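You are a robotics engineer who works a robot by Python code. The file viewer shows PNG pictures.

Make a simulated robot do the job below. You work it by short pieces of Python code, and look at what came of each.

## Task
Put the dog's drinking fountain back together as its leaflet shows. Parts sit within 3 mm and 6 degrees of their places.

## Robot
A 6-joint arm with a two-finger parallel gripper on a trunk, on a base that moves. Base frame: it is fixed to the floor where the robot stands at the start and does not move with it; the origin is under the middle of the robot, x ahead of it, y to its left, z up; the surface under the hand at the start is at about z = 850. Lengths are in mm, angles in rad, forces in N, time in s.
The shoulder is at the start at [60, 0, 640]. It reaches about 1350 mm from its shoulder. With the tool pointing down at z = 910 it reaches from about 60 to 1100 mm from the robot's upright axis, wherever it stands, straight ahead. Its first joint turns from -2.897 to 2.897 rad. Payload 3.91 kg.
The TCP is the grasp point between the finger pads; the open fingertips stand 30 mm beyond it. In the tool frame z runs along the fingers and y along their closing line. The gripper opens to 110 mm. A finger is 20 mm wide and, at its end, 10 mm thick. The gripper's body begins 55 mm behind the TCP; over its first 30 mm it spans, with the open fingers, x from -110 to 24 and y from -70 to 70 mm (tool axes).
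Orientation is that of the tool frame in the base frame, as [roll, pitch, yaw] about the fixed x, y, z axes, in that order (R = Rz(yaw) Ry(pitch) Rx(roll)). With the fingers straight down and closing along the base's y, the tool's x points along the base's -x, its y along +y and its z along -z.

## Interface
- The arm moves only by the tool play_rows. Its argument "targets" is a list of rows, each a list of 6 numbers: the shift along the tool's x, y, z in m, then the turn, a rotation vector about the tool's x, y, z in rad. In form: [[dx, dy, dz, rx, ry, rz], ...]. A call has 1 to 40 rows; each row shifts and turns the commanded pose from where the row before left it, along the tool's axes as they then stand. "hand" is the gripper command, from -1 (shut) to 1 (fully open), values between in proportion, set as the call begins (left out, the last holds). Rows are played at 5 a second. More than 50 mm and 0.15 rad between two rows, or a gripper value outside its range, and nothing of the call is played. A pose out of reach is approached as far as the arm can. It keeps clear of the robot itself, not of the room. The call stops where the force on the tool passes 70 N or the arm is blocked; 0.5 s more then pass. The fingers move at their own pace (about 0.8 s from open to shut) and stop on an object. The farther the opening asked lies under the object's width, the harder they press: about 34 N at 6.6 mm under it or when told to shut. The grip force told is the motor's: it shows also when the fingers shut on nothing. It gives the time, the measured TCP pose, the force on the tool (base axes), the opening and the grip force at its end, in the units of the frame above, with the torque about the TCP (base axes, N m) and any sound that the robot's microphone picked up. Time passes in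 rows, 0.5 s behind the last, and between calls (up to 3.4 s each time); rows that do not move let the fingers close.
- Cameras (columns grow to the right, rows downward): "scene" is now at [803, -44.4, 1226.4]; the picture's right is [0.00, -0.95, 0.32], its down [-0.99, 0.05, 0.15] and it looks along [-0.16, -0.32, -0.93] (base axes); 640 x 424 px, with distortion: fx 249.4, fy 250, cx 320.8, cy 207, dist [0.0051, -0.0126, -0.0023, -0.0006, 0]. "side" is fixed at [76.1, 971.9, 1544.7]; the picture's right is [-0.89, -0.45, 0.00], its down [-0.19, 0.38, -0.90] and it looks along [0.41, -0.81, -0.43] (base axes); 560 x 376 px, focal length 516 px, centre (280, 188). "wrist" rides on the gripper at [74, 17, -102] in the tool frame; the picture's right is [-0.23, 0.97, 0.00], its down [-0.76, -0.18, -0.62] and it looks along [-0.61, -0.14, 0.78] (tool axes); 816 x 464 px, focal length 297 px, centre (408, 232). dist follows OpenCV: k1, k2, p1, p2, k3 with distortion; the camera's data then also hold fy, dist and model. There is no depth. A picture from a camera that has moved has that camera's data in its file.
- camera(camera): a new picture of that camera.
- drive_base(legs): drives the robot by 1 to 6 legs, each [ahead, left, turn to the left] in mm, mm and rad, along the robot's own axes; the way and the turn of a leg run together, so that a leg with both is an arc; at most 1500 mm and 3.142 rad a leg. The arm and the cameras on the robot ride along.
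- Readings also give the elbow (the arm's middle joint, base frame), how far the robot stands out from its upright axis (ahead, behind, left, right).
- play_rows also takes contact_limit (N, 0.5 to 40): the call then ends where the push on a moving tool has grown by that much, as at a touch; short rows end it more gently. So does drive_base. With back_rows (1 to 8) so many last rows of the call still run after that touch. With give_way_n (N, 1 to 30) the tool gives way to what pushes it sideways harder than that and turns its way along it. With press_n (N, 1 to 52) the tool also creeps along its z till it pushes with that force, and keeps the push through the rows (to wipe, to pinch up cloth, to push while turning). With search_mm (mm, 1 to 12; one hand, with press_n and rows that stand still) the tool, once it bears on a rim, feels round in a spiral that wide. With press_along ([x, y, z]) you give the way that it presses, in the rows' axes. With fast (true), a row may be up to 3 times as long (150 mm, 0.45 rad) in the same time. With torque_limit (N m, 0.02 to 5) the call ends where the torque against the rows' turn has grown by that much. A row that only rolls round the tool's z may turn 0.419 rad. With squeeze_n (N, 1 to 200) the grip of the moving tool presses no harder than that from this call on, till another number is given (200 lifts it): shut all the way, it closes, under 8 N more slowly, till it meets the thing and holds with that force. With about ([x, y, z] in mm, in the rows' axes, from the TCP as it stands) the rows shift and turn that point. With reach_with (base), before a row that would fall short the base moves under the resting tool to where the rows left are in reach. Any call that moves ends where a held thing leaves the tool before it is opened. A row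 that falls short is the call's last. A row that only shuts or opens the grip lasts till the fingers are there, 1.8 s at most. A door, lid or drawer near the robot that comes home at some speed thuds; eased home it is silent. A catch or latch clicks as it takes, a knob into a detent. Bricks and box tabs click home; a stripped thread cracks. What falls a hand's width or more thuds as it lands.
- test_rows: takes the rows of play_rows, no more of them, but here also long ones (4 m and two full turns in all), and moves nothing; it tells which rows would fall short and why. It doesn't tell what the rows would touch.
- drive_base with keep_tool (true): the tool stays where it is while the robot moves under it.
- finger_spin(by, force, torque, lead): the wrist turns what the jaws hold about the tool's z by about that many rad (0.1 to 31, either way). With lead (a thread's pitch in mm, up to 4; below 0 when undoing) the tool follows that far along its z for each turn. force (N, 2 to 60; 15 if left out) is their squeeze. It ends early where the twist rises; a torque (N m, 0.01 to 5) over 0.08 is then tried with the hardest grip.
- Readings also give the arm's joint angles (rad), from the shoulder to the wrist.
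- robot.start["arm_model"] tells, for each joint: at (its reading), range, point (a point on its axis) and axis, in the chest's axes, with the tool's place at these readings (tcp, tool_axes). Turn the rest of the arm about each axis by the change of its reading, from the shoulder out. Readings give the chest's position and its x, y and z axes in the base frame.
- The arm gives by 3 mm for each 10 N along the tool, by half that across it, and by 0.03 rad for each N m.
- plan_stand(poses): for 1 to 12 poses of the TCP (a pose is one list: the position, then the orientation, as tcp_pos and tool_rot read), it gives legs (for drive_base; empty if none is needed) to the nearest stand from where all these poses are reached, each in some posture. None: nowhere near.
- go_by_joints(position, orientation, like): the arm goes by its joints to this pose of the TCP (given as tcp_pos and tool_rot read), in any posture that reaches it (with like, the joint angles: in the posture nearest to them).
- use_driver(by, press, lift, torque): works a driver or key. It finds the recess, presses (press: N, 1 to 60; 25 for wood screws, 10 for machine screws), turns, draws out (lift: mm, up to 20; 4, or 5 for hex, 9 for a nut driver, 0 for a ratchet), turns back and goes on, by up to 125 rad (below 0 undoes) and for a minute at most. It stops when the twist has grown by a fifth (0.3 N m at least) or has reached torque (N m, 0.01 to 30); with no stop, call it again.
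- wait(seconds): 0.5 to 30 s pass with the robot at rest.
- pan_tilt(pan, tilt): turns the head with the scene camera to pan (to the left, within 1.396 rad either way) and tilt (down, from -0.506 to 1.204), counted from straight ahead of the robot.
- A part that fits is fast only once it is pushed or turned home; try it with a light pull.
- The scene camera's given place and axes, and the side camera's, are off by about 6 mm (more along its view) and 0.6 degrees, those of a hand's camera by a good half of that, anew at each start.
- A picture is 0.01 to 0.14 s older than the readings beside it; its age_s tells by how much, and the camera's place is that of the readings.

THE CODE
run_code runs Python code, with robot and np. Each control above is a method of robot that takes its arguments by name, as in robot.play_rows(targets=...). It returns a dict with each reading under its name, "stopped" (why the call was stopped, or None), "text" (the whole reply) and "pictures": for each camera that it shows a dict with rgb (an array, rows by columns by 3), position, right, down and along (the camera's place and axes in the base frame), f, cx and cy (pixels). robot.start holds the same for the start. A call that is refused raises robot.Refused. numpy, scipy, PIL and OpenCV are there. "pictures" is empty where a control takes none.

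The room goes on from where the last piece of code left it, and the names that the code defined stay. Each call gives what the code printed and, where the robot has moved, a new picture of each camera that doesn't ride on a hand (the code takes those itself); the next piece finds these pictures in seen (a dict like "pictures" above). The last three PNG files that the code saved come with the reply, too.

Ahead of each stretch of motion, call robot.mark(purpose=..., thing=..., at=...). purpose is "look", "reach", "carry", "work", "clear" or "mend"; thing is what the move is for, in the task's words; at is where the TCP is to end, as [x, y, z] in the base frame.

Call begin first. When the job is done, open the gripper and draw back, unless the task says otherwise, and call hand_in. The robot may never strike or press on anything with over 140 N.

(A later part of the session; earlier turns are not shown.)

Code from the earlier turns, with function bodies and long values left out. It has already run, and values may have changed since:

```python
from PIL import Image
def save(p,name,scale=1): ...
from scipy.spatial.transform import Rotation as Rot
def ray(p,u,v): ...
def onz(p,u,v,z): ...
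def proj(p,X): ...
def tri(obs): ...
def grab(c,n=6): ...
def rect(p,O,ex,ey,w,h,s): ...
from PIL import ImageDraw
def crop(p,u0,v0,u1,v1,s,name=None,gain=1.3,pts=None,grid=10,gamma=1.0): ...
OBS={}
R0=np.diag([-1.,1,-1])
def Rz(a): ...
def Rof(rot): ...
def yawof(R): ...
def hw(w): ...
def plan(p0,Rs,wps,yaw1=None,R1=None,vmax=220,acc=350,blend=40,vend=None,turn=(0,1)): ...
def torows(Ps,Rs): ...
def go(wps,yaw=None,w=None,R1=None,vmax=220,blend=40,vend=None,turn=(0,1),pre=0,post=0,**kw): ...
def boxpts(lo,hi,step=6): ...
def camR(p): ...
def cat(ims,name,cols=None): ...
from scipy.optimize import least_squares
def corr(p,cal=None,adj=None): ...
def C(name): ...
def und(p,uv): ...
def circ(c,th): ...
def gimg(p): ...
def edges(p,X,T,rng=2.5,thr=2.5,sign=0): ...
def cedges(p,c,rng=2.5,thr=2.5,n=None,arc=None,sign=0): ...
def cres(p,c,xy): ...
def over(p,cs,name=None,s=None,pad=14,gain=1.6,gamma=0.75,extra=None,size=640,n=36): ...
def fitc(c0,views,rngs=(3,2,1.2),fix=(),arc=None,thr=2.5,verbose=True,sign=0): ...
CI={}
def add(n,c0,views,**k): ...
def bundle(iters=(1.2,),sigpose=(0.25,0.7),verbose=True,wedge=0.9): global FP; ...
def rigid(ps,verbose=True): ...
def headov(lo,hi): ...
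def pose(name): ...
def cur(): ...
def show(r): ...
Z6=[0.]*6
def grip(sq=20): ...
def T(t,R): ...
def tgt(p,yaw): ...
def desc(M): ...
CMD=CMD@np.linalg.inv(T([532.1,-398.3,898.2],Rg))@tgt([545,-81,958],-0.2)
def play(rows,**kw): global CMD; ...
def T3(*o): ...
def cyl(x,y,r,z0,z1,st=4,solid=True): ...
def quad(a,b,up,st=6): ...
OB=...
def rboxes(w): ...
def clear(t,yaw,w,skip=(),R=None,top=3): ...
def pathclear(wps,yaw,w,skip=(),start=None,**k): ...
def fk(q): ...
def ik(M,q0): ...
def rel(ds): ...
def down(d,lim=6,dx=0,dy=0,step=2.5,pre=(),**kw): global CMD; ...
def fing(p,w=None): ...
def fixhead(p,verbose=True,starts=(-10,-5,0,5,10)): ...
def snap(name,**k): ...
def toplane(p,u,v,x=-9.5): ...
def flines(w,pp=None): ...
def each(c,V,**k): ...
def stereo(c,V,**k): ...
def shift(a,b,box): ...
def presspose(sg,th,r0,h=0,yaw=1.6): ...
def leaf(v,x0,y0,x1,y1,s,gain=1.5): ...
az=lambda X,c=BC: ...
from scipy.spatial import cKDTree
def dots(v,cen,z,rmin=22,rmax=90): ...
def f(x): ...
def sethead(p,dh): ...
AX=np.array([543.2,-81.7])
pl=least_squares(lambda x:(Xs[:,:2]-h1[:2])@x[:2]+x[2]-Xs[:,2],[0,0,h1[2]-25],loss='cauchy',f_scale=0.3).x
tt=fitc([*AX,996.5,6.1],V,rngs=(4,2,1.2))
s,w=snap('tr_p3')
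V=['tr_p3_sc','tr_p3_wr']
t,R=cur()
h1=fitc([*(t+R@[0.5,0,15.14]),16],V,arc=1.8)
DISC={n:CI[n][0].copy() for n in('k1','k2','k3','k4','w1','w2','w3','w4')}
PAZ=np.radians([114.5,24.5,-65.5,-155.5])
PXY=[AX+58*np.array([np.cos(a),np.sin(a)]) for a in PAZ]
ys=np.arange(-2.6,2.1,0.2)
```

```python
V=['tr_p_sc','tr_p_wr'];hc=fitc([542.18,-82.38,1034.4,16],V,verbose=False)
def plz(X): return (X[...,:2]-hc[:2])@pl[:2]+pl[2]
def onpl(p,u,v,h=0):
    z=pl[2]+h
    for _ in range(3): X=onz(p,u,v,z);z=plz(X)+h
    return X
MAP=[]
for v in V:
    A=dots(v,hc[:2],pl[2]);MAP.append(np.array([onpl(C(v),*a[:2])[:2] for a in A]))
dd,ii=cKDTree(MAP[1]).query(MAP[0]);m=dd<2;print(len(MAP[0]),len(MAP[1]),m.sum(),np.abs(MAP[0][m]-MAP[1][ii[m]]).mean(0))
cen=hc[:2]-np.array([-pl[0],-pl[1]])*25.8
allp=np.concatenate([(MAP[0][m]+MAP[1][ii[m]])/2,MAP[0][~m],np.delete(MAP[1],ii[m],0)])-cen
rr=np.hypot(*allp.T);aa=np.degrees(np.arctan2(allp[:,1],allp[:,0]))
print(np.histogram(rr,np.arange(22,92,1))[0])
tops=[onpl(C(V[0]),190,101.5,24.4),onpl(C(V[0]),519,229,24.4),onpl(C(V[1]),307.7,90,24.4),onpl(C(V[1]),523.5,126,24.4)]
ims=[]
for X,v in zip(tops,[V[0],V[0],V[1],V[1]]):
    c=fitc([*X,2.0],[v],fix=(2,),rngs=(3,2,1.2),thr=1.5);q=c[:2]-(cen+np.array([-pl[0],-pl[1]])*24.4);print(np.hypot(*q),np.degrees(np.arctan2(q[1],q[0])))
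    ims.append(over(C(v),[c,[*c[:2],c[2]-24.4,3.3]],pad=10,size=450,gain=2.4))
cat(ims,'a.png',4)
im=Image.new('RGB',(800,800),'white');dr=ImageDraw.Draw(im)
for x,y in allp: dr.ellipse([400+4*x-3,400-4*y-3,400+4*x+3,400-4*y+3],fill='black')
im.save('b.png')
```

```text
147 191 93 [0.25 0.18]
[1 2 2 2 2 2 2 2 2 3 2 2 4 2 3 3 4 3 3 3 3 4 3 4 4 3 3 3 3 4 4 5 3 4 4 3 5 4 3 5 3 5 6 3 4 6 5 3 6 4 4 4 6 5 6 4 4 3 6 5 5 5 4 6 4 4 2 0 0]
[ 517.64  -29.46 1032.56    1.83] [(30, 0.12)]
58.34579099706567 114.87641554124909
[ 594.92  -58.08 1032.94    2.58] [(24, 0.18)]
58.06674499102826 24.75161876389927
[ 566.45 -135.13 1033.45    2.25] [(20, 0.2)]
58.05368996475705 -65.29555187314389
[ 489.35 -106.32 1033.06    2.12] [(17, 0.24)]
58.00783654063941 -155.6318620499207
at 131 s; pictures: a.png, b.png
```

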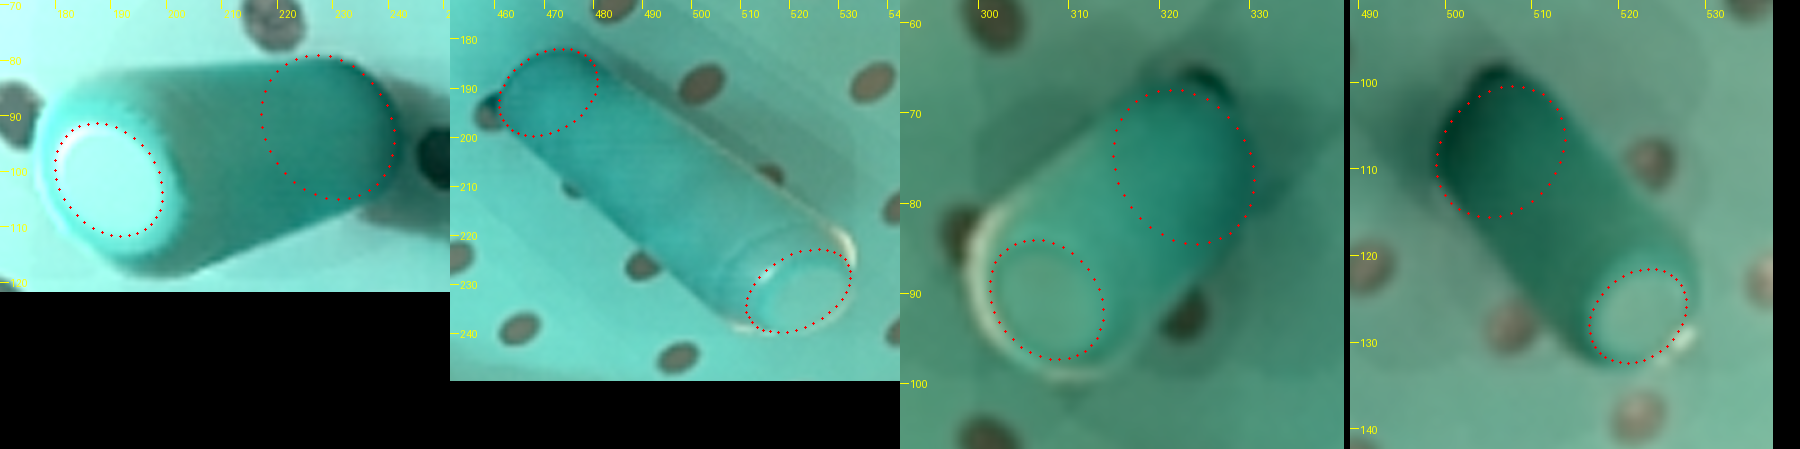

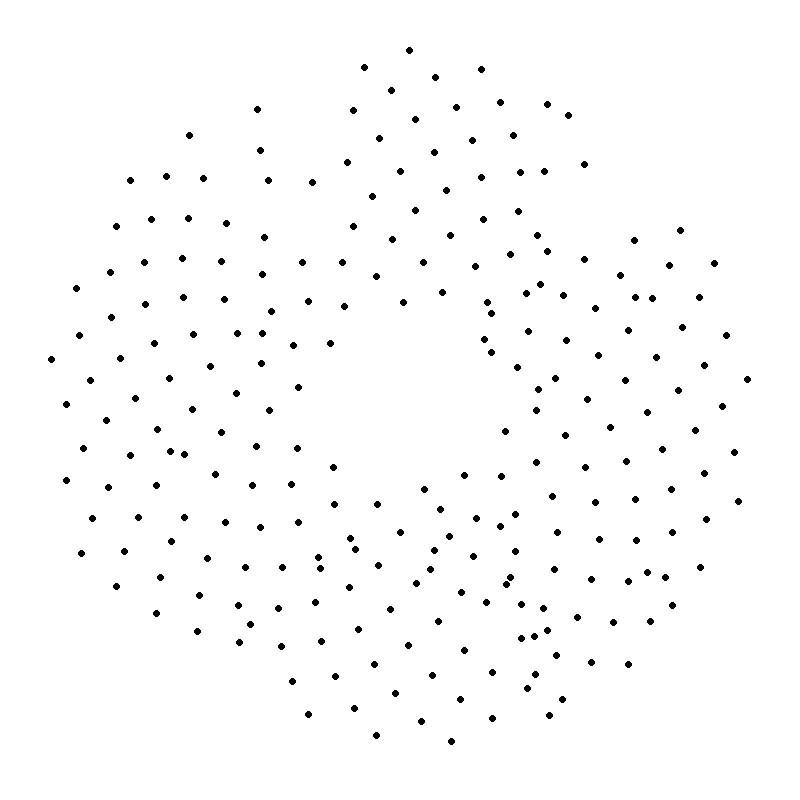

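```python
good=(MAP[0][m]+MAP[1][ii[m]])/2-cen;GA=np.pi*(3-np.sqrt(5))
def sun(x,ga=GA,n=330):
    k=np.arange(n);r=np.sqrt(np.maximum(x[0]+x[1]*k,0));a=x[2]+ga*k;return np.c_[r*np.cos(a),r*np.sin(a)]+(x[3:5] if len(x)>3 else 0)
r2=(good**2).sum(1);ang=np.arctan2(good[:,1],good[:,0]);best=[]
for sg in(1,-1):
    for b in np.arange(20,45,0.05):
        for f0 in np.arange(0,1,0.125):
            k=np.round(r2/b-f0);z=np.exp(1j*(ang-sg*GA*k)).mean();best.append((abs(z),sg,b,f0,np.angle(z)))
best.sort(reverse=True);print(best[0]);_,sg,b,f0,a0=best[0]
x=np.array([b*f0,b,a0,0,0])
for _ in range(4):
    dd,jj=cKDTree(sun(x,sg*GA)).query(allp);mm=dd<2
    x=least_squares(lambda x:(sun(x,sg*GA)[jj[mm]]-allp[mm]).ravel(),x,loss='cauchy',f_scale=0.2).x
print(x,mm.sum(),np.median(dd[mm]))
SUN=sun(x[:3],sg*GA);rr=np.hypot(*SUN.T);SUN=SUN[(rr>21)&(rr<89)]
PAZ=np.radians(24.68+np.array([90,0,-90,-180]));PEGT=58*np.c_[np.cos(PAZ),np.sin(PAZ)]
TRAY=np.array([AX[0],AX[1],0.,909.5])
def rot2(a): return np.array([[np.cos(a),-np.sin(a)],[np.sin(a),np.cos(a)]])
def findtray(V,verbose=True):
    D=[dots(v,TRAY[:2],TRAY[3],20,92) for v in V];ps=[C(v) for v in V];x=TRAY.copy()
    def wp(x,d): return np.c_[d@rot2(x[2]).T+x[:2],np.full(len(d),x[3])]
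    for gate in(3.5,2,1.2):
        M=[]
        for p,d in zip(ps,D):
            XY=np.array([onz(p,u,v,x[3])[:2] for u,v in d[:,:2]]).reshape(-1,2);dd,jj=cKDTree(wp(x,SUN)[:,:2]).query(XY);k=dd<gate;M.append((d[k,:2],SUN[jj[k]]))
        so=least_squares(lambda x:np.concatenate([(proj(p,wp(x,s))-uv).ravel() for p,(uv,s) in zip(ps,M)]),x,loss='cauchy',f_scale=0.4 if gate<3 else 2,x_scale=[1,1,.02,1]);x=so.x
    if verbose: print('   tray',x[[0,1,3]],'turn deg %.2f'%np.degrees(x[2]),[len(q[0]) for q in M],'res %.2f'%np.median(np.abs(so.fun)))
    return x,wp(x,PEGT)
findtray(['tr_p3_sc','tr_p3_wr'])
t,R=cur();c=DISC['k3']
wp=[[t[0],t[1],1040],[c[0],c[1],1040],[c[0],c[1],925]]
pathclear(wp,1.8,54,blend=[10,70],turn=(0.3,0.8),vend=(45,8))
robot.mark(purpose='reach',thing='black filter disc',at=[c[0],c[1],889])
go(wp,yaw=1.8,w=54,blend=[10,70],pre=2,turn=(0.3,0.8),vend=(45,8))
s,w=snap('k3_h');V=['k3_h_sc','k3_h_wr'];t,R=cur();print(desc(T(t,R)))
c1=fitc([*c[:3],22.2],V,rngs=(6,3,1.2));c2=fitc([*c1[:3],4.5],V,rngs=(3,2,1.2));c3=fitc([*c1[:2],857,22.2],V,rngs=(3,2,1.2),arc=1,fix=(3,))
cat([over(C(v),[c1,c2,c3],pad=50,size=750,gain=2) for v in V],'a.png')
```

```text
(np.float64(0.6161908539467633), -1, np.float64(30.200000000000145), np.float64(0.25), np.float64(3.123762653710865))
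[15.9  30.16  3.15 -0.04  0.04] 215 0.14444802900432457
   tray [543.37 -81.16 909.23] turn deg -0.11 [116, 157] res 0.23
path clearance [((10.9, 'tubeasm', 'f1'), 0), ((10.9, 'tubeasm', 'f1'), 0), ((11.3, 'tubeasm', 'f1'), 1)] rows 14
t 135.1 tcp [661.1, 125.2, 926.0] yaw 1.795 zax [0.0078, -0.0044] F [-0.1, -0.2, 0.6] M [-0.01, -0.03, 0.02] w 54.3 gf 0.1 stopped None
   read-cmd [-1.8  0.8  0.7  6.5 -4.  -4.5]
   rows 16 miss [-0.95  0.24  1.  ]
   pose spread [[-0.0, -1.2, 0.2], [0.5, 0.0, -0.1], [-0.5, 1.2, -0.0]]
   head k3_h [ 8.73  4.97 -1.  ] inliers 39
[ 661.1  126.4  925.8    7.8   -3.8 1795.2]
[661.22 124.78 871.3   22.  ] [(67, 0.14), (59, 0.58)]
[660.98 124.9  870.27   4.37] [(29, 0.22), (23, 0.4)]
[661.34 124.92 859.58  22.2 ] [(22, 0.24), (23, 0.34)]
at 135 s; pictures: scene, side, a.png
```

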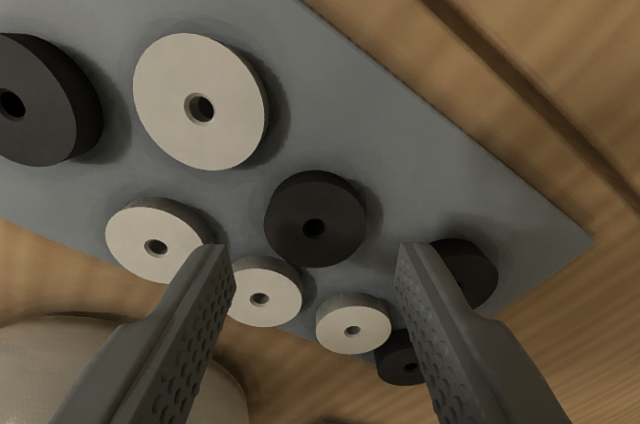

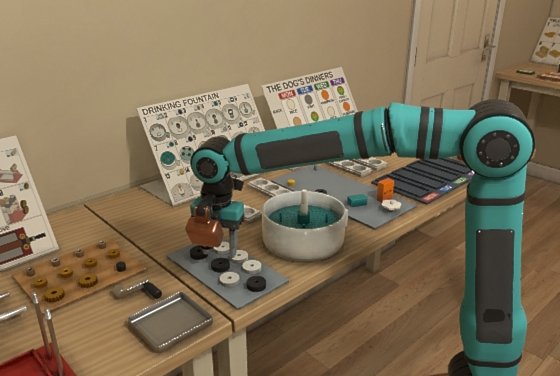

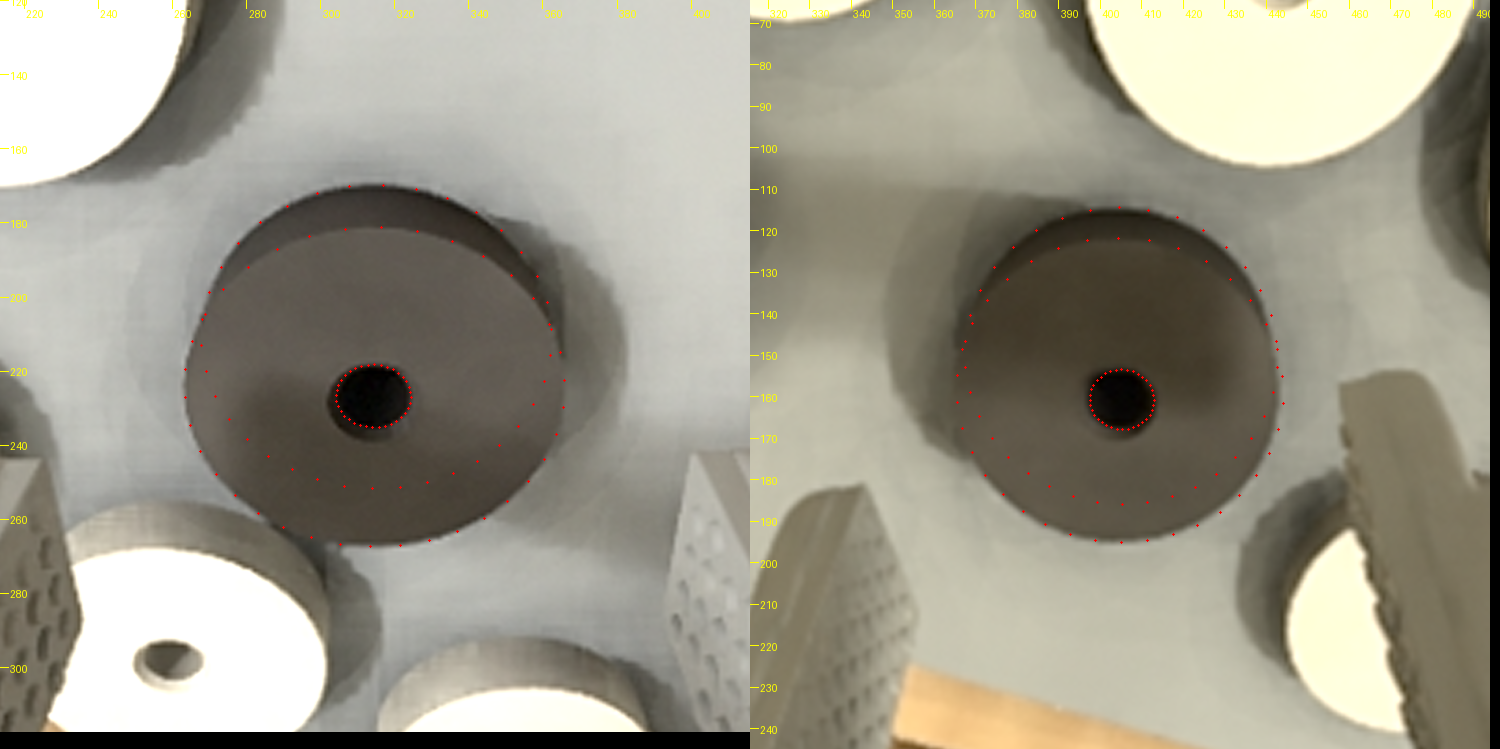

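```python
def fixhead(p,verbose=True,starts=(-4,0,4,8,12,16)):
    R=Rof(p['rot']);q={k:v for k,v in p.items()};best=None
    def cam(x): sethead(q,x);return corr(q)
    X,Tn=flines(p['width']-0.2);Xw=X@R.T+p['tcp'];Tw=Tn@R.T
    for s0 in starts:
        x=np.array([s0,3.5])
        for rng in(2.5,1.5):
            E,ok,b=edges(cam(x),Xw,Tw,rng,1.5)
            def f(x):
                c=cam(x);uv=proj(c,Xw);t=proj(c,Xw+0.05*Tw)-uv;t/=np.linalg.norm(t,axis=1,keepdims=True)
                d=E-uv;return np.r_[(d[:,0]*t[:,1]-d[:,1]*t[:,0])[ok],x[0]*0.005,(x[1]-3)*0.05]
            so=least_squares(f,x,loss='cauchy',f_scale=0.8);x=so.x
        wgt=np.exp(-0.5*(so.fun[:-2]/0.8)**2);sc=(np.minimum(b[ok],12)*wgt).sum()
        if best is None or sc>best[0]: best=(sc,x,int(wgt.sum()))
    sethead(p,best[1])
    if verbose: print('   head',p['name'],best[1],'inliers',best[2])
for k in('k3_h_sc','tr_g0_sc','tr_p3_sc','imp_p_sc'): fixhead(OBS[k])
HELD={}
def VV(n): return [n+'_sc',n+'_wr']
def take(n,name):
    """from the look over disc n: down, grip"""
    c=fitc([*DISC[n][:3],22.1],VV(n+'_h'),rngs=(6,3,1.2))
    assert np.linalg.norm(c[:3]-DISC[n][:3])<3.5 and abs(c[3]-22.1)<0.7
    z=c[2]+(20 if n[0]=='k' else 22.7)
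    go([[c[0],c[1],z+16],[c[0],c[1],z]],vmax=80,vend=(40,6))
    snap(n+'_g0');t,R=cur();c1=fitc(c,VV(n+'_g0'),rngs=(7,3,1.2));o=R.T@(c1[:3]-t);print('   in hand',o)
    assert abs(o[0])<3.5 and abs(o[1])<3.5 and 17<o[2]<25.5
    r=grip(15);assert 41<r['gripper_width']<46
    HELD['o']=np.array([o[0],0,o[2]]);HELD['th']=12 if n[0]=='k' else 9.5;OB.pop(n)
def bring(n,i,yaw,name,turn=(0.15,0.8)):
    t,R=cur();o=HELD['o'];P_=TRAY[:2]+rot2(TRAY[2])@PEGT[i]-(Rz(yaw)@R0@o)[:2];z=934+6+o[2]+HELD['th']
    wp=[[t[0],t[1],1000],[*P_,1000],[*P_,z]]
    pathclear(wp,yaw,45,blend=[45,18],turn=turn,vend=(35,10))
    robot.mark(purpose='carry',thing=name,at=[float(P_[0]),float(P_[1]),float(z-(30 if n[0]=='k' else 18))])
    go(wp,yaw=yaw,blend=[45,18],turn=turn,vend=(35,10))
    return aim(n,i,n+'_p')
def aim(n,i,nm):
    snap(nm);V=VV(nm);t,R=cur();print('  ',desc(T(t,R)))
    h=fitc([*(t+R@HELD['o']),22.1],V);hh=fitc([*h[:3],4.4 if n[0]=='k' else 5],V,rngs=(2,1.2));hb=fitc([*h[:2],h[2]-HELD['th'],22.1],V,arc=1,fix=(3,),rngs=(2.5,1.2));x,pg=findtray(V)
    d=pg[i,:2]-h[:2];print('   needed',d,'gap to peg top',h[2]-HELD['th']-x[3]-24.5)
    cat([over(C(v),[h,hh,hb,[*pg[i],3.3]],pad=45,size=750,gain=2,extra=np.c_[SUN@rot2(x[2]).T+x[:2],np.full(len(SUN),x[3])][np.linalg.norm(SUN-PEGT[i],axis=1)<32]) for v in V],'a.png')
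    HELD['d']=d;HELD['h']=h;HELD['x']=x
    return d
take('k3','black filter disc');bring('k3',0,1.95,'black filter disc')
```

```text
head k3_h [12.38  6.02] inliers 44
   head tr_g0 [11.61  5.17] inliers 43
   head tr_p3 [12.67  5.53] inliers 44
   head imp_p [-0.47  3.79] inliers 36
[661.75 124.74 871.41  22.  ] [(67, 0.12), (61, 0.16)]
t 136.4 tcp [665.2, 123.7, 890.9] yaw 1.796 zax [-0.003, 0.0014] F [0.0, -0.3, -0.4] M [0.0, 0.04, 0.01] w 54.3 gf 0.0 stopped None
   read-cmd [ 1.9  0.9  0.   3.5 -2.  -3.5]
   rows 4 miss [ 3.45 -1.04 -0.51]
   pose spread [[1.8, -0.7, -0.3], [0.3, -0.3, 0.3], [-2.1, 1.0, 0.1]]
   head k3_g0 [12.92  7.26] inliers 44
[662.06 124.91 871.21  22.04] [(65, 0.17), (49, 0.23)]
   in hand [-0.8   1.17 20.03]
t 137.5 tcp [665.2, 123.4, 890.7] yaw 1.796 zax [-0.0039, 0.0011] F [0.4, -0.5, 0.4] M [0.01, 0.02, 0.0] w 42.9 gf 13.3 stopped None
    mean force: [0.09, -0.06, 0.53]
   read-cmd [ 1.9  0.6 -0.2  2.6 -2.3 -3.5]
path clearance [((11.6, 'w2', 'f1'), 0), ((11.7, 'w2', 'f1'), 0), ((16.5, 'w2', 'f1'), 1)] rows 12
t 140.3 tcp [517.3, -31.9, 972.0] yaw 1.956 zax [0.0004, 0.0034] F [-0.3, -0.6, -1.0] M [-0.01, -0.02, 0.02] w 42.9 gf 12.4 stopped None
   read-cmd [-0.9 -0.9 -0.2  3.   1.1  2.1]
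   rows 12 miss [-1.98 -2.16 -0.03]
   pose spread [[0.8, -0.3, 0.2], [0.5, -0.1, 0.1], [-1.2, 0.4, -0.4]]
   head k3_p [12.81  7.46] inliers 32
   [ 516.5  -31.6  971.8    1.1    3.  1955.2]
[516.25 -30.86 951.    21.99] [(62, 0.14), (54, 0.23)]
[516.15 -30.9  949.77   4.25] [(37, 0.09), (23, 0.31)]
[516.26 -30.72 938.59  22.1 ] [(22, 0.16), (22, 0.2)]
   tray [542.67 -81.16 908.48] turn deg -0.09 [106, 109] res 0.24
   needed [2.29 2.44] gap to peg top 6.017608681819183
at 140 s; pictures: scene, side, a.png
```

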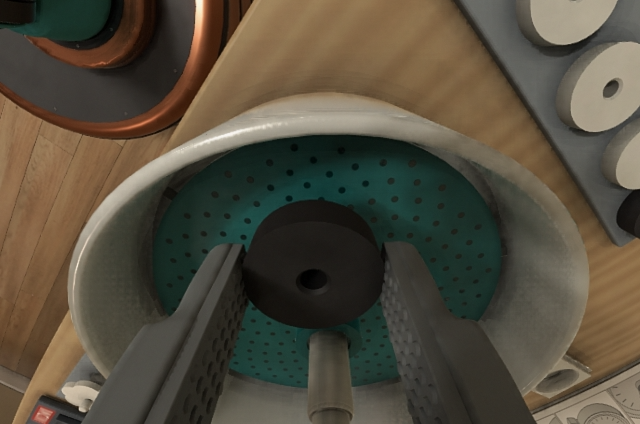

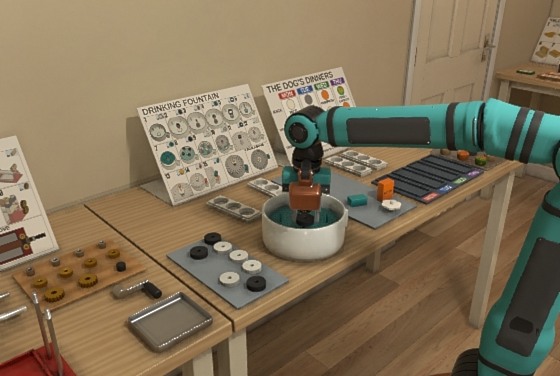

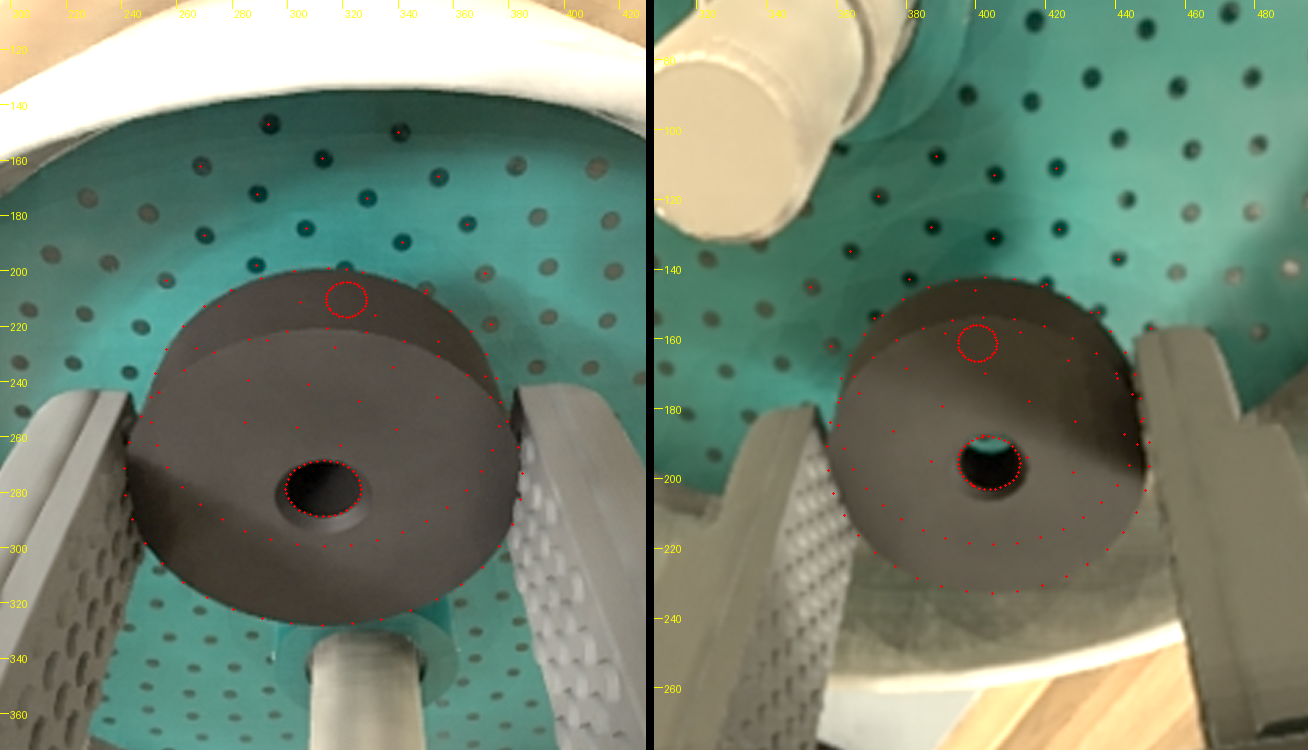

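```python
def comp(d,lastsign):
    t,_=cur();tg=np.array([-t[1],t[0]-60]);tg/=np.linalg.norm(tg);dt=d@tg
    if np.sign(dt)!=lastsign: d=d-tg*np.sign(dt)*min(0.65,abs(dt)*0.6)
    return d
def seat(n,i,lastsign=-1,lim=4):
    global TRAY
    d=comp(HELD['d'],lastsign);h=HELD['h'];x=HELD['x']
    rest=x[3]+(0 if n[0]=='k' else 12.3);dist=h[2]-HELD['th']-rest
    pre=[[d[0]/2,d[1]/2,-0.6],[d[0]/2,d[1]/2,-1.2],[0,0,-2]]
    r=down(dist+2,lim,pre=pre,step=3.3)
    snap(n+'_s');V=VV(n+'_s');t,R=cur()
    h=fitc([*(t+R@HELD['o']),22.1],V);x,pg=findtray(V);print('   top over tray',h[2]-x[3],'off peg',h[:2]-pg[i,:2])
    TRAY=np.r_[0.5*(TRAY[:2]+x[:2]),x[2],0.5*(TRAY[3]+x[3])]
    cat([over(C(v),[h],pad=45,size=600,gain=2) for v in V],'b.png')
    OB['on%d'%i]=cyl(*pg[i,:2],22.3,909,h[2],3)
    return h[2]-x[3],np.linalg.norm(h[:2]-pg[i,:2])
seat('k3',0)
```

```text
t 143.4 tcp [519.5, -29.5, 942.1] yaw 1.956 zax [0.0013, 0.0038] F [0.7, 0.8, 0.8] M [-0.02, -0.05, 0.02] w 42.9 gf 12.4 stopped stopped in row 13: the force on the tool changed by as much as was asked; the commanded pose now lies on the row's line, as far along as the tool got
    stopped in row 13: the force on the tool changed by as much as was asked; the commanded pose now lies on the row's line, as far along as the tool got
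   read-cmd [-0.8 -0.3  6.2  3.9  1.5  2.1]
   pose spread [[0.8, -0.3, 0.3], [0.3, -0.3, 0.4], [-1.2, 0.6, -0.6]]
   head k3_s [17.11  4.77] inliers 31
[518.8  -27.98 920.9   22.11] [(65, 0.15), (64, 0.51)]
   tray [542.89 -80.84 908.1 ] turn deg -0.08 [64, 86] res 0.40
   top over tray 12.80137139757926 off peg [0.05 0.12]
at 143 s; pictures: scene, side, b.png
```

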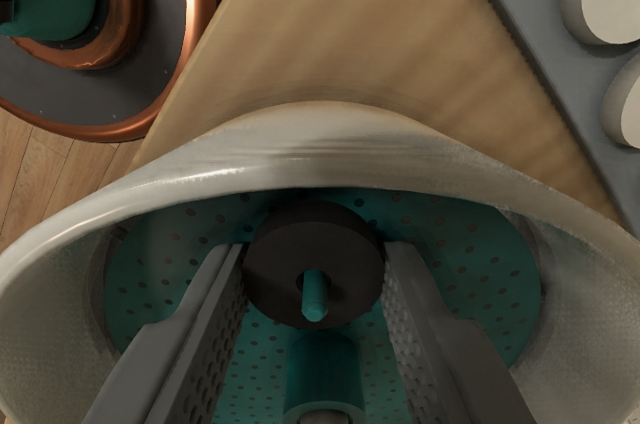

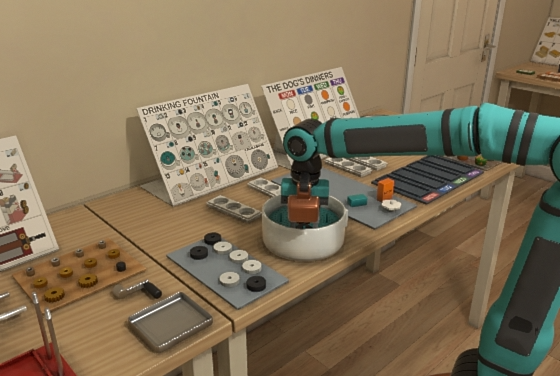

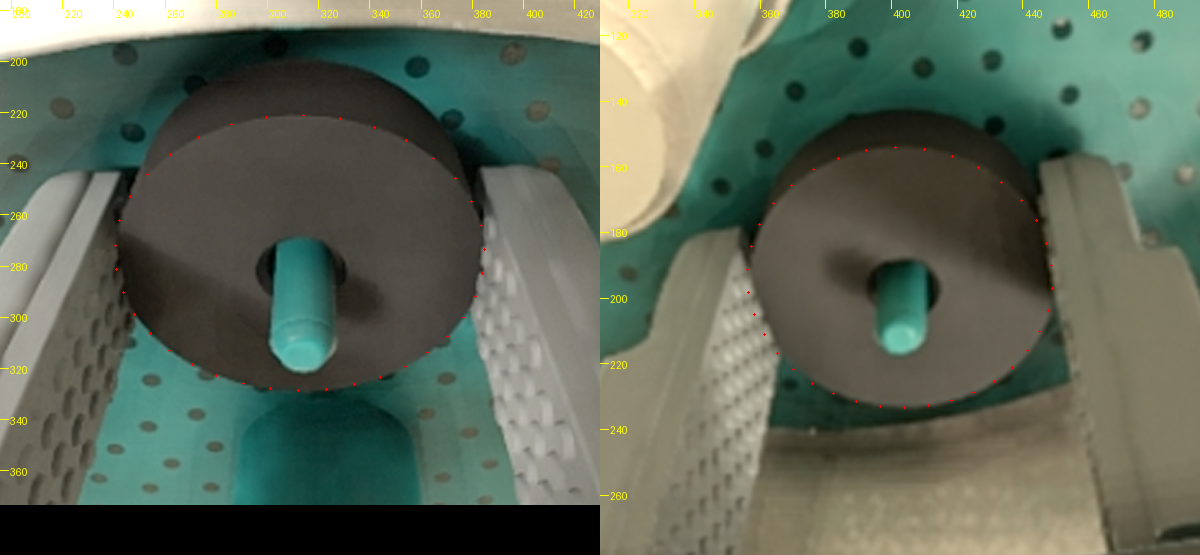

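```python
def startpose():
    t,R=cur();Rc=Rot.from_rotvec([0,-0.002,0]).as_matrix()@CMD[:3,:3]
    return np.array([CMD[0,3],CMD[1,3]+0.1,t[2]]),Rc
def far(wps,yaw,w=None,pre=0,**k):
    """long move, planned from the commanded pose"""
    p0,Rs=startpose();Ps,Rr=plan(p0,Rs,wps,yaw,**k);rows=[Z6]*pre+torows(Ps,Rr)
    r=play(rows,**({} if w is None else {'hand':hw(w)}));print('   rows',len(rows),'miss',np.array(r['tcp_pos'])-Ps[-1]);return r
def tubegap(wps,yaw,w,held,**k):
    p0,Rs=cur();Ps,Rr=plan(p0,Rs,wps,yaw,**k);g=[]
    sk=[n for n in OB if n not in('tubeasm','bowl')]
    for i in range(len(Ps)-1):
        for a in(0.5,1):
            p=Ps[i]+(Ps[i+1]-Ps[i])*a;c=clear(p,0,w,sk,Rr[i+1],1)
            if c: g.append(c[0][0])
            if held:
                for n in('tubeasm','bowl'):
                    X=OB[n];g.append(np.min(np.hypot(np.maximum(np.hypot(*(X[:,:2]-p[:2]).T)-22.3,0),np.maximum(np.maximum(p[2]-33-X[:,2],X[:,2]-p[2]+20),0))))
    return min(g)
def route(end,yaw,w,held,blend,**k):
    t,_=cur()
    for zt in(1000,1015,1030,1045):
        wp=[[t[0],t[1],zt],[end[0],end[1],zt],list(end)];g=tubegap(wp,yaw,w,held,blend=blend,**k)
        if g>=12: break
    print('   route height',zt,'gap %.1f'%g);assert g>8
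    return wp
def fetch(n,yaw,name):
    c=DISC[n];k=dict(blend=[15,55],turn=(0.2,0.85),vend=(45,8));print('   at grip',clear(np.array([c[0],c[1],891]),yaw,54,[n]))
    wp=route([c[0],c[1],925],yaw,54,False,**k)
    robot.mark(purpose='reach',thing=name,at=[float(c[0]),float(c[1]),891])
    far(wp,yaw,w=54,pre=2,**k);snap(n+'_h')
    take(n,name)
def bring(n,i,yaw,name):
    o=HELD['o'];P_=TRAY[:2]+rot2(TRAY[2])@PEGT[i]-(Rz(yaw)@R0@o)[:2];z=933.5+6+o[2]+HELD['th']
    k=dict(blend=[45,18],turn=(0.15,0.8),vend=(35,10));wp=route([*P_,z],yaw,45,True,**k)
    robot.mark(purpose='carry',thing=name,at=[float(P_[0]),float(P_[1]),float(z-(30 if n[0]=='k' else 18))])
    far(wp,yaw,**k)
    return aim(n,i,n+'_p')
_ft=findtray
def findtray(V,verbose=True):
    x,_=_ft(V,False);p=OBS[V[0]];D=[dots(v,x[:2],x[3],20,92) for v in V];pw=C(V[1]);q=dict(p)
    def wp(x,d): return np.c_[d@rot2(x[2]).T+x[:2],np.full(len(d),x[3])]
    M=[]
    for v,d in zip(V,D):
        XY=np.array([onz(C(v),u,w_,x[3])[:2] for u,w_ in d[:,:2]]);dd,jj=cKDTree(wp(x,SUN)[:,:2]).query(XY);M.append((d[dd<2,:2],SUN[jj[dd<2]]))
    def f(y):
        sethead(q,y[4:]);return np.r_[(proj(corr(q),wp(y,M[0][1]))-M[0][0]).ravel(),(proj(pw,wp(y,M[1][1]))-M[1][0]).ravel(),(y[5]-p['dh'][1])*0.8]
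    so=least_squares(f,np.r_[x,p['dh']],loss='cauchy',f_scale=0.4,x_scale=[1,1,.02,1,5,5]);sethead(p,so.x[4:]);x=so.x[:4]
    if verbose: print('   tray',x[[0,1,3]],'turn deg %.2f'%np.degrees(x[2]),[len(m_[0]) for m_ in M],'res %.2f'%np.median(np.abs(so.fun)),'head',so.x[4:])
    return x,wp(x,PEGT)
def aim(n,i,nm):
    snap(nm);V=VV(nm);t,R=cur();print('  ',desc(T(t,R)));x,pg=findtray(V)
    h=fitc([*(t+R@HELD['o']),22.1],V);hb=fitc([*h[:2],h[2]-HELD['th'],22.1],V,arc=1,fix=(3,),rngs=(2.5,1.2))
    d=pg[i,:2]-h[:2];print('   needed',d,'gap to peg top',h[2]-HELD['th']-x[3]-24.5)
    cat([over(C(v),[h,hb,[*pg[i],3.3]],pad=45,size=600,gain=2 if n[0]=='k' else 1.3,extra=np.c_[SUN@rot2(x[2]).T+x[:2],np.full(len(SUN),x[3])][np.linalg.norm(SUN-PEGT[i],axis=1)<32]) for v in V],'a.png')
    HELD['d']=d;HELD['h']=h;HELD['x']=x
    assert np.linalg.norm(hb[:2]-h[:2])<1.2 and abs(h[3]-22.1)<0.5
    return d
findtray(VV('k3_s'))
fetch('k2',0.9,'black filter disc');d=bring('k2',1,0.5,'black filter disc')
```

```text
tray [542.74 -80.86 908.24] turn deg -0.12 [75, 87] res 0.31 head [11.67  5.25]
   at grip [(20.2, 'k1', 'f2'), (22.8, 'k1', 'f2u'), (33.7, 'w1', 'f1')]
   route height 1000 gap 14.4
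t 147.2 tcp [737.9, 103.2, 925.5] yaw 0.897 zax [-0.0023, -0.002] F [0.5, -0.6, 0.2] M [0.0, -0.04, 0.03] w 53.8 gf 0.0 stopped None
   read-cmd [-0.1 -0.1  1.2 -0.3 -2.  -3.4]
   rows 16 miss [-0.16 -0.2   0.5 ]
   pose spread [[0.4, -0.5, 0.4], [-0.3, -0.6, 0.2], [-0.1, 1.0, -0.6]]
   head k2_h [8.53 1.68] inliers 53
[737.95 104.25 870.54  21.93] [(68, 0.08), (60, 0.12)]
t 148.4 tcp [738.7, 104.2, 890.9] yaw 0.899 zax [0.0012, -0.001] F [0.3, 0.2, -0.1] M [0.01, -0.02, -0.02] w 53.8 gf 0.1 stopped None
   read-cmd [ 0.3  0.2  1.1  1.3 -3.1 -1.4]
   rows 4 miss [ 0.75 -0.05  0.36]
   pose spread [[-0.1, -0.5, 0.1], [0.3, -0.5, 0.2], [-0.1, 1.0, -0.3]]
   head k2_g0 [8.41 2.04] inliers 52
[737.91 104.3  870.4   21.95] [(62, 0.14), (62, 0.14)]
   in hand [ 0.86  0.52 20.41]
t 149.3 tcp [738.5, 104.0, 891.1] yaw 0.899 zax [0.0003, -0.0003] F [-0.1, 0.6, 0.7] M [0.0, -0.03, 0.0] w 43.3 gf 11.9 stopped None
    mean force: [0.08, 0.12, 0.03]
   read-cmd [ 0.1  0.   1.3  0.4 -2.4 -1.4]
   route height 1000 gap 19.1
t 152.1 tcp [596.4, -56.4, 972.1] yaw 0.500 zax [-0.0029, -0.0009] F [-0.2, -0.3, 0.2] M [0.02, -0.04, 0.02] w 43.2 gf 12.4 stopped None
   read-cmd [-0.3  0.4  1.2 -0.9 -0.9 -0.4]
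   rows 12 miss [-0.13  0.32  0.19]
   pose spread [[0.0, -0.2, 0.7], [0.2, -0.6, 0.3], [-0.2, 0.9, -0.9]]
   head k2_p [5.67 1.25] inliers 48
   [596.4 -56.2 971.4  -3.5  -0.1 499.1]
   tray [543.26 -80.55 907.71] turn deg -0.10 [78, 97] res 0.20 head [5.56 0.69]
[595.72 -56.5  951.74  21.95] [(60, 0.18), (61, 0.25)]
[595.83 -56.48 939.53  22.1 ] [(22, 0.19), (21, 0.1)]
   needed [0.29 0.08] gap to peg top 7.532387085660844
at 152 s; pictures: scene, side, a.png
```

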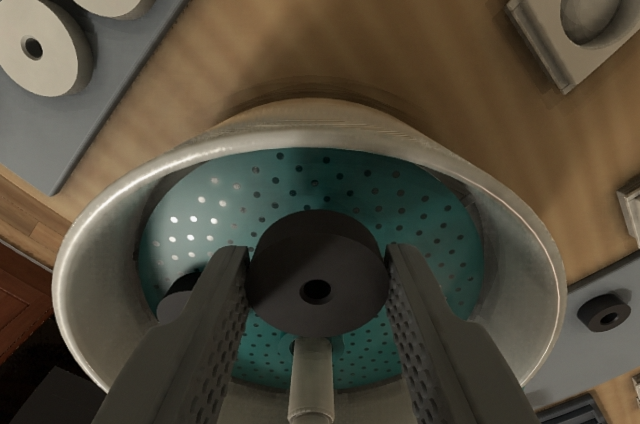

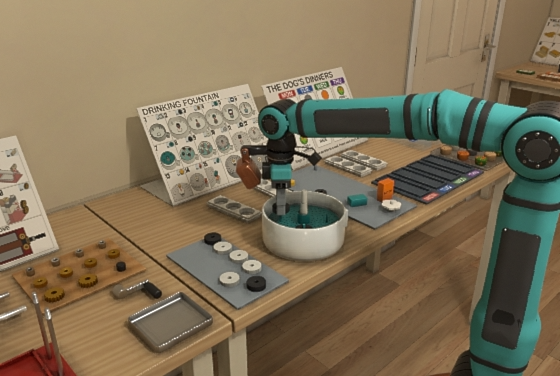

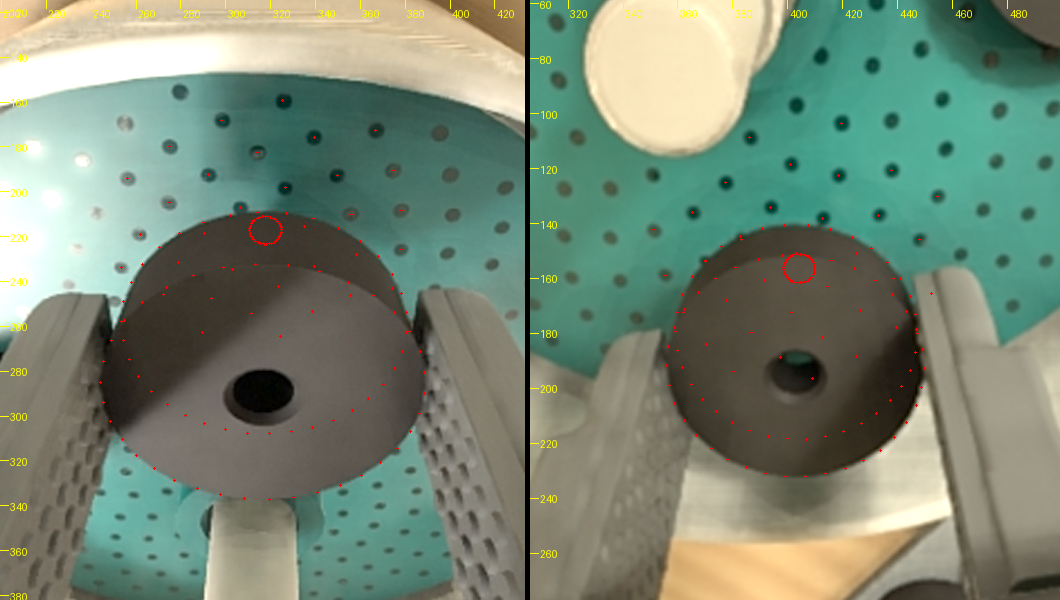

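```python
def seat(n,i,lastsign=-1,lim=4):
    global TRAY
    d=comp(HELD['d'],lastsign) if np.linalg.norm(HELD['d'])>0.5 else np.zeros(2);h=HELD['h'];x=HELD['x']
    rest=x[3]+(0 if n[0]=='k' else 12.3);dist=h[2]-HELD['th']-rest
    pre=[[d[0]/2,d[1]/2,-1],[d[0]/2,d[1]/2,-1.8],[0,0,-2.5]]
    r=down(dist+1,lim,pre=pre,step=3.3)
    snap(n+'_s');V=VV(n+'_s');t,R=cur()
    x,pg=findtray(V);h=fitc([*(t+R@HELD['o']),22.1],V);print('   top over tray',h[2]-x[3],'off peg',h[:2]-pg[i,:2])
    TRAY=np.r_[0.5*(TRAY[:2]+x[:2]),x[2],0.5*(TRAY[3]+x[3])]
    cat([over(C(v),[h],pad=45,size=500,gain=2 if n[0]=='k' else 1.3) for v in V],'b.png')
    OB['on%d'%i]=cyl(*pg[i,:2],22.3,909,h[2],3)
    assert r['stopped'] and abs(h[2]-x[3]-(12.5 if n[0]=='k' else 22))<1.8 and np.linalg.norm(h[:2]-pg[i,:2])<1.6 and 'pop' not in r['text']
seat('k2',1)
fetch('k1',-0.55,'black filter disc');d=bring('k1',2,-1.1,'black filter disc')
```

```text
t 155.4 tcp [596.2, -57.0, 939.7] yaw 0.500 zax [-0.0029, -0.0009] F [0.9, -0.2, 2.3] M [-0.04, -0.01, 0.02] w 43.2 gf 12.2 stopped stopped in row 14: the force on the tool changed by as much as was asked; the commanded pose now lies on the row's line, as far along as the tool got
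    stopped in row 14: the force on the tool changed by as much as was asked; the commanded pose now lies on the row's line, as far along as the tool got
   read-cmd [-0.6 -0.2  7.1 -0.9 -0.9 -0.4]
   pose spread [[0.7, -0.7, -0.4], [0.3, -0.0, 0.5], [-1.0, 0.8, -0.2]]
   head k2_s [5.77 1.72] inliers 49
   tray [542.69 -81.28 907.64] turn deg -0.06 [60, 83] res 0.27 head [5.4  1.46]
[594.74 -56.62 920.52  21.98] [(61, 0.21), (67, 0.14)]
   top over tray 12.886531527108787 off peg [-0.68  0.5 ]
   at grip [(25.3, 'w1', 'f2'), (28.2, 'w1', 'f1'), (29.7, 'w1', 'f2u')]
   route height 1000 gap 15.8
t 159.2 tcp [743.1, 34.0, 925.4] yaw -0.548 zax [-0.0019, -0.0031] F [0.2, 0.6, 0.0] M [0.03, 0.0, -0.03] w 54.0 gf 0.0 stopped None
   read-cmd [-1.1  0.9  1.6  0.1 -3.1  2.4]
   rows 16 miss [-1.14  0.79  0.4 ]
   pose spread [[-0.7, 0.7, 0.4], [-0.0, -0.4, -0.2], [0.8, -0.3, -0.2]]
   head k1_h [-0.27  5.01] inliers 52
[745.    33.45 871.22  21.98] [(70, 0.13), (63, 0.13)]
t 160.3 tcp [743.4, 35.1, 891.6] yaw -0.546 zax [-0.0019, -0.0031] F [-0.3, 0.0, -0.2] M [-0.04, 0.01, -0.03] w 54.0 gf 0.1 stopped None
   read-cmd [-2.   1.7  1.5 -2.4 -4.7  4.4]
   rows 4 miss [-1.6   1.65  0.38]
   pose spread [[-0.9, 0.6, -0.4], [0.9, -0.3, 0.0], [0.0, -0.3, 0.3]]
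   head k1_g0 [-1.1   5.46] inliers 48
[743.88  33.35 871.06  21.96] [(70, 0.12), (64, 0.12)]
   in hand [-0.28 -1.12 20.93]
t 161.5 tcp [743.2, 35.0, 891.3] yaw -0.551 zax [0.0057, -0.0042] F [0.2, -0.2, 0.2] M [-0.01, 0.02, 0.01] w 41.9 gf 12.9 stopped None
    mean force: [0.14, -0.13, 0.23]
   read-cmd [-2.2  1.6  1.2  5.2 -5.8 -0.6]
   route height 1000 gap 19.4
t 164.5 tcp [567.2, -133.9, 973.2] yaw -1.101 zax [-0.0028, -0.0003] F [-0.7, 0.4, 0.0] M [0.0, -0.03, -0.02] w 41.9 gf 13.5 stopped None
   read-cmd [ 0.1  0.   1.6 -0.8 -0.3 -0.6]
   rows 13 miss [ 0.29 -0.14  0.77]
   pose spread [[0.8, -0.1, 0.2], [0.1, 0.1, 0.1], [-0.9, 0.1, -0.3]]
   head k1_p [2.43 7.07] inliers 32
   [  566.4  -133.8   973.     -2.      0.6 -1101.1]
   tray [542.95 -81.44 908.1 ] turn deg -0.07 [87, 98] res 0.19 head [-1.38  6.64]
[ 566.31 -133.46  952.48   22.01] [(54, 0.15), (62, 0.16)]
[ 566.37 -133.62  940.06   22.1 ] [(22, 0.19), (22, 0.14)]
   needed [ 0.79 -0.71] gap to peg top 7.884650820113961
at 165 s; pictures: scene, side, b.png, a.png
```

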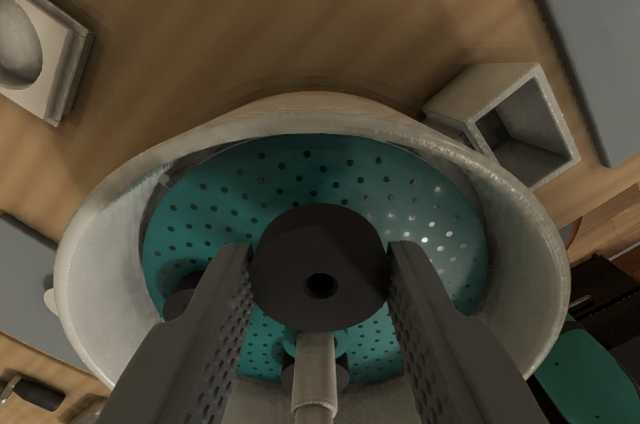

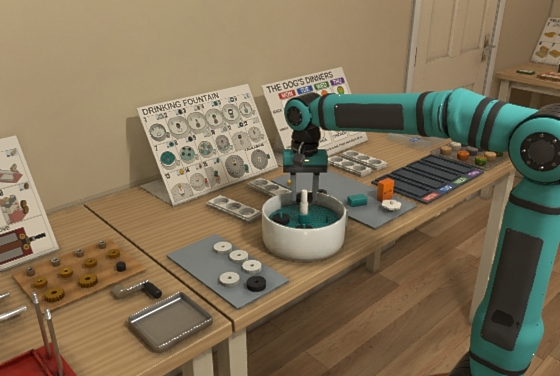

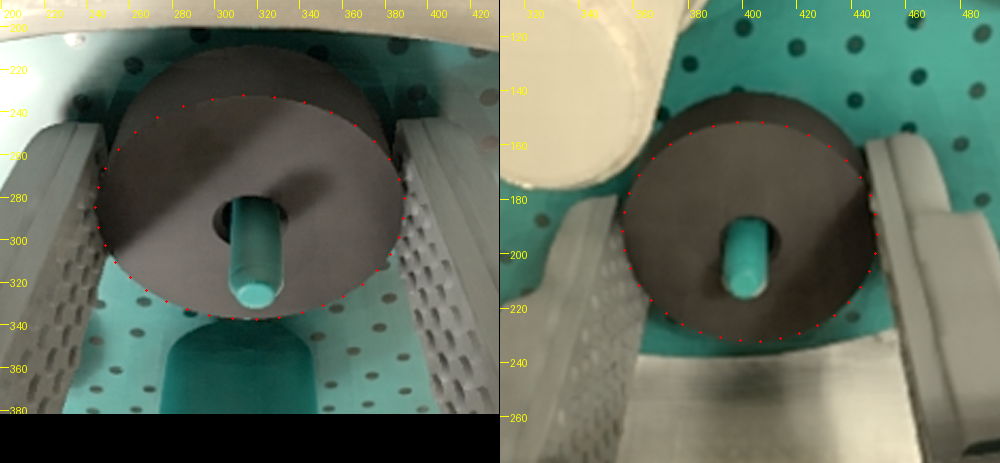

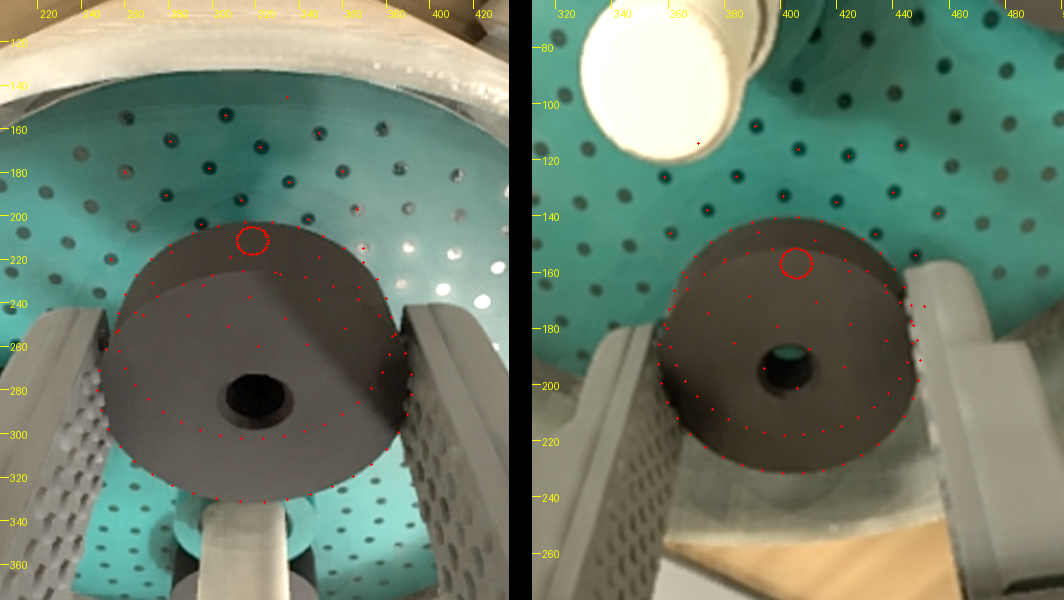

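```python
seat('k1',2)
fetch('k4',-2.3,'black filter disc');d=bring('k4',3,-2.62,'black filter disc')
```

```text
t 167.8 tcp [566.8, -133.9, 940.5] yaw -1.101 zax [-0.001, 0.0006] F [-0.7, -0.8, 0.7] M [-0.02, 0.01, -0.01] w 41.9 gf 12.9 stopped stopped in row 14: the force on the tool changed by as much as was asked; the commanded pose now lies on the row's line, as far along as the tool got
    stopped in row 14: the force on the tool changed by as much as was asked; the commanded pose now lies on the row's line, as far along as the tool got
   read-cmd [-1.1  0.7  7.6  1.   0.6 -0.6]
   pose spread [[0.0, 0.3, -0.8], [0.2, 0.1, 0.2], [-0.2, -0.5, 0.6]]
   head k1_s [-0.73 10.04] inliers 34
   tray [542.69 -81.8  908.16] turn deg -0.10 [67, 83] res 0.26 head [-1.03  6.42]
[ 566.7  -133.97  920.85   22.06] [(60, 0.21), (64, 0.18)]
   top over tray 12.691194360313034 off peg [-0.12  0.56]
   at grip [(10.7, 'w4', 'f1'), (17.2, 'w4', 'f1u'), (18.2, 'w3', 'f1')]
   route height 1045 gap 15.1
t 172.2 tcp [549.9, 154.9, 925.2] yaw -2.300 zax [0.0013, -0.0025] F [0.4, -0.3, -0.3] M [-0.04, -0.02, 0.0] w 54.3 gf 0.0 stopped None
   read-cmd [ 0.7  0.8  1.5  3.3 -2.5  0.4]
   rows 18 miss [0.71 0.72 0.2 ]
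   pose spread [[1.3, -0.2, -0.5], [0.5, -0.0, -0.0], [-1.8, 0.2, 0.5]]
   head k4_h [13.89  5.85] inliers 21
[549.61 152.31 870.    22.4 ] [(65, 0.1), (43, 0.77)]
t 173.4 tcp [548.9, 152.7, 890.0] yaw -2.299 zax [0.0025, 0.0004] F [0.1, -0.6, 0.5] M [0.01, 0.02, 0.03] w 54.3 gf 0.0 stopped None
   read-cmd [-1.2  1.3  2.   5.4 -2.4  1.4]
   rows 4 miss [-0.71  0.39 -0.  ]
   pose spread [[0.4, 0.6, 0.2], [0.0, 0.2, -0.3], [-0.4, -0.8, 0.0]]
   head k4_g0 [ 6.78 10.39] inliers 31
[551.07 151.74 871.16  22.27] [(65, 0.14), (57, 0.38)]
   in hand [ 1.34  2.12 18.62]
t 174.5 tcp [549.7, 152.8, 890.4] yaw -2.299 zax [0.0019, -0.0003] F [-0.7, 0.0, 0.8] M [0.02, -0.02, 0.0] w 42.7 gf 13.2 stopped None
    mean force: [-0.1, 0.01, 0.41]
   read-cmd [-0.4  1.4  2.4  4.8 -3.1  1.4]
   route height 1045 gap 16.8
t 177.9 tcp [488.6, -106.2, 970.3] yaw -2.622 zax [0.003, -0.0013] F [0.3, 0.0, -0.6] M [0.0, -0.01, 0.0] w 42.8 gf 12.3 stopped None
   read-cmd [-0.4  0.2  2.4  5.  -1.3 -1.6]
   rows 15 miss [-0.27  0.14  0.18]
   pose spread [[0.5, -0.3, 0.5], [-0.0, -0.3, 0.1], [-0.5, 0.6, -0.7]]
   head k4_p [12.2  10.58] inliers 29
   [  488.1  -105.9   969.8     4.1    -1.8 -2621.2]
   tray [542.77 -81.33 908.74] turn deg -0.17 [73, 69] res 0.29 head [ 5.82 13.56]
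[ 489.66 -105.27  950.79   22.13] [(65, 0.18), (49, 0.47)]
[ 489.47 -105.36  938.22   22.1 ] [(22, 0.1), (22, 0.17)]
   needed [ 0.33 -0.12] gap to peg top 5.544987319372353
at 178 s; pictures: scene, side, b.png, a.png
```

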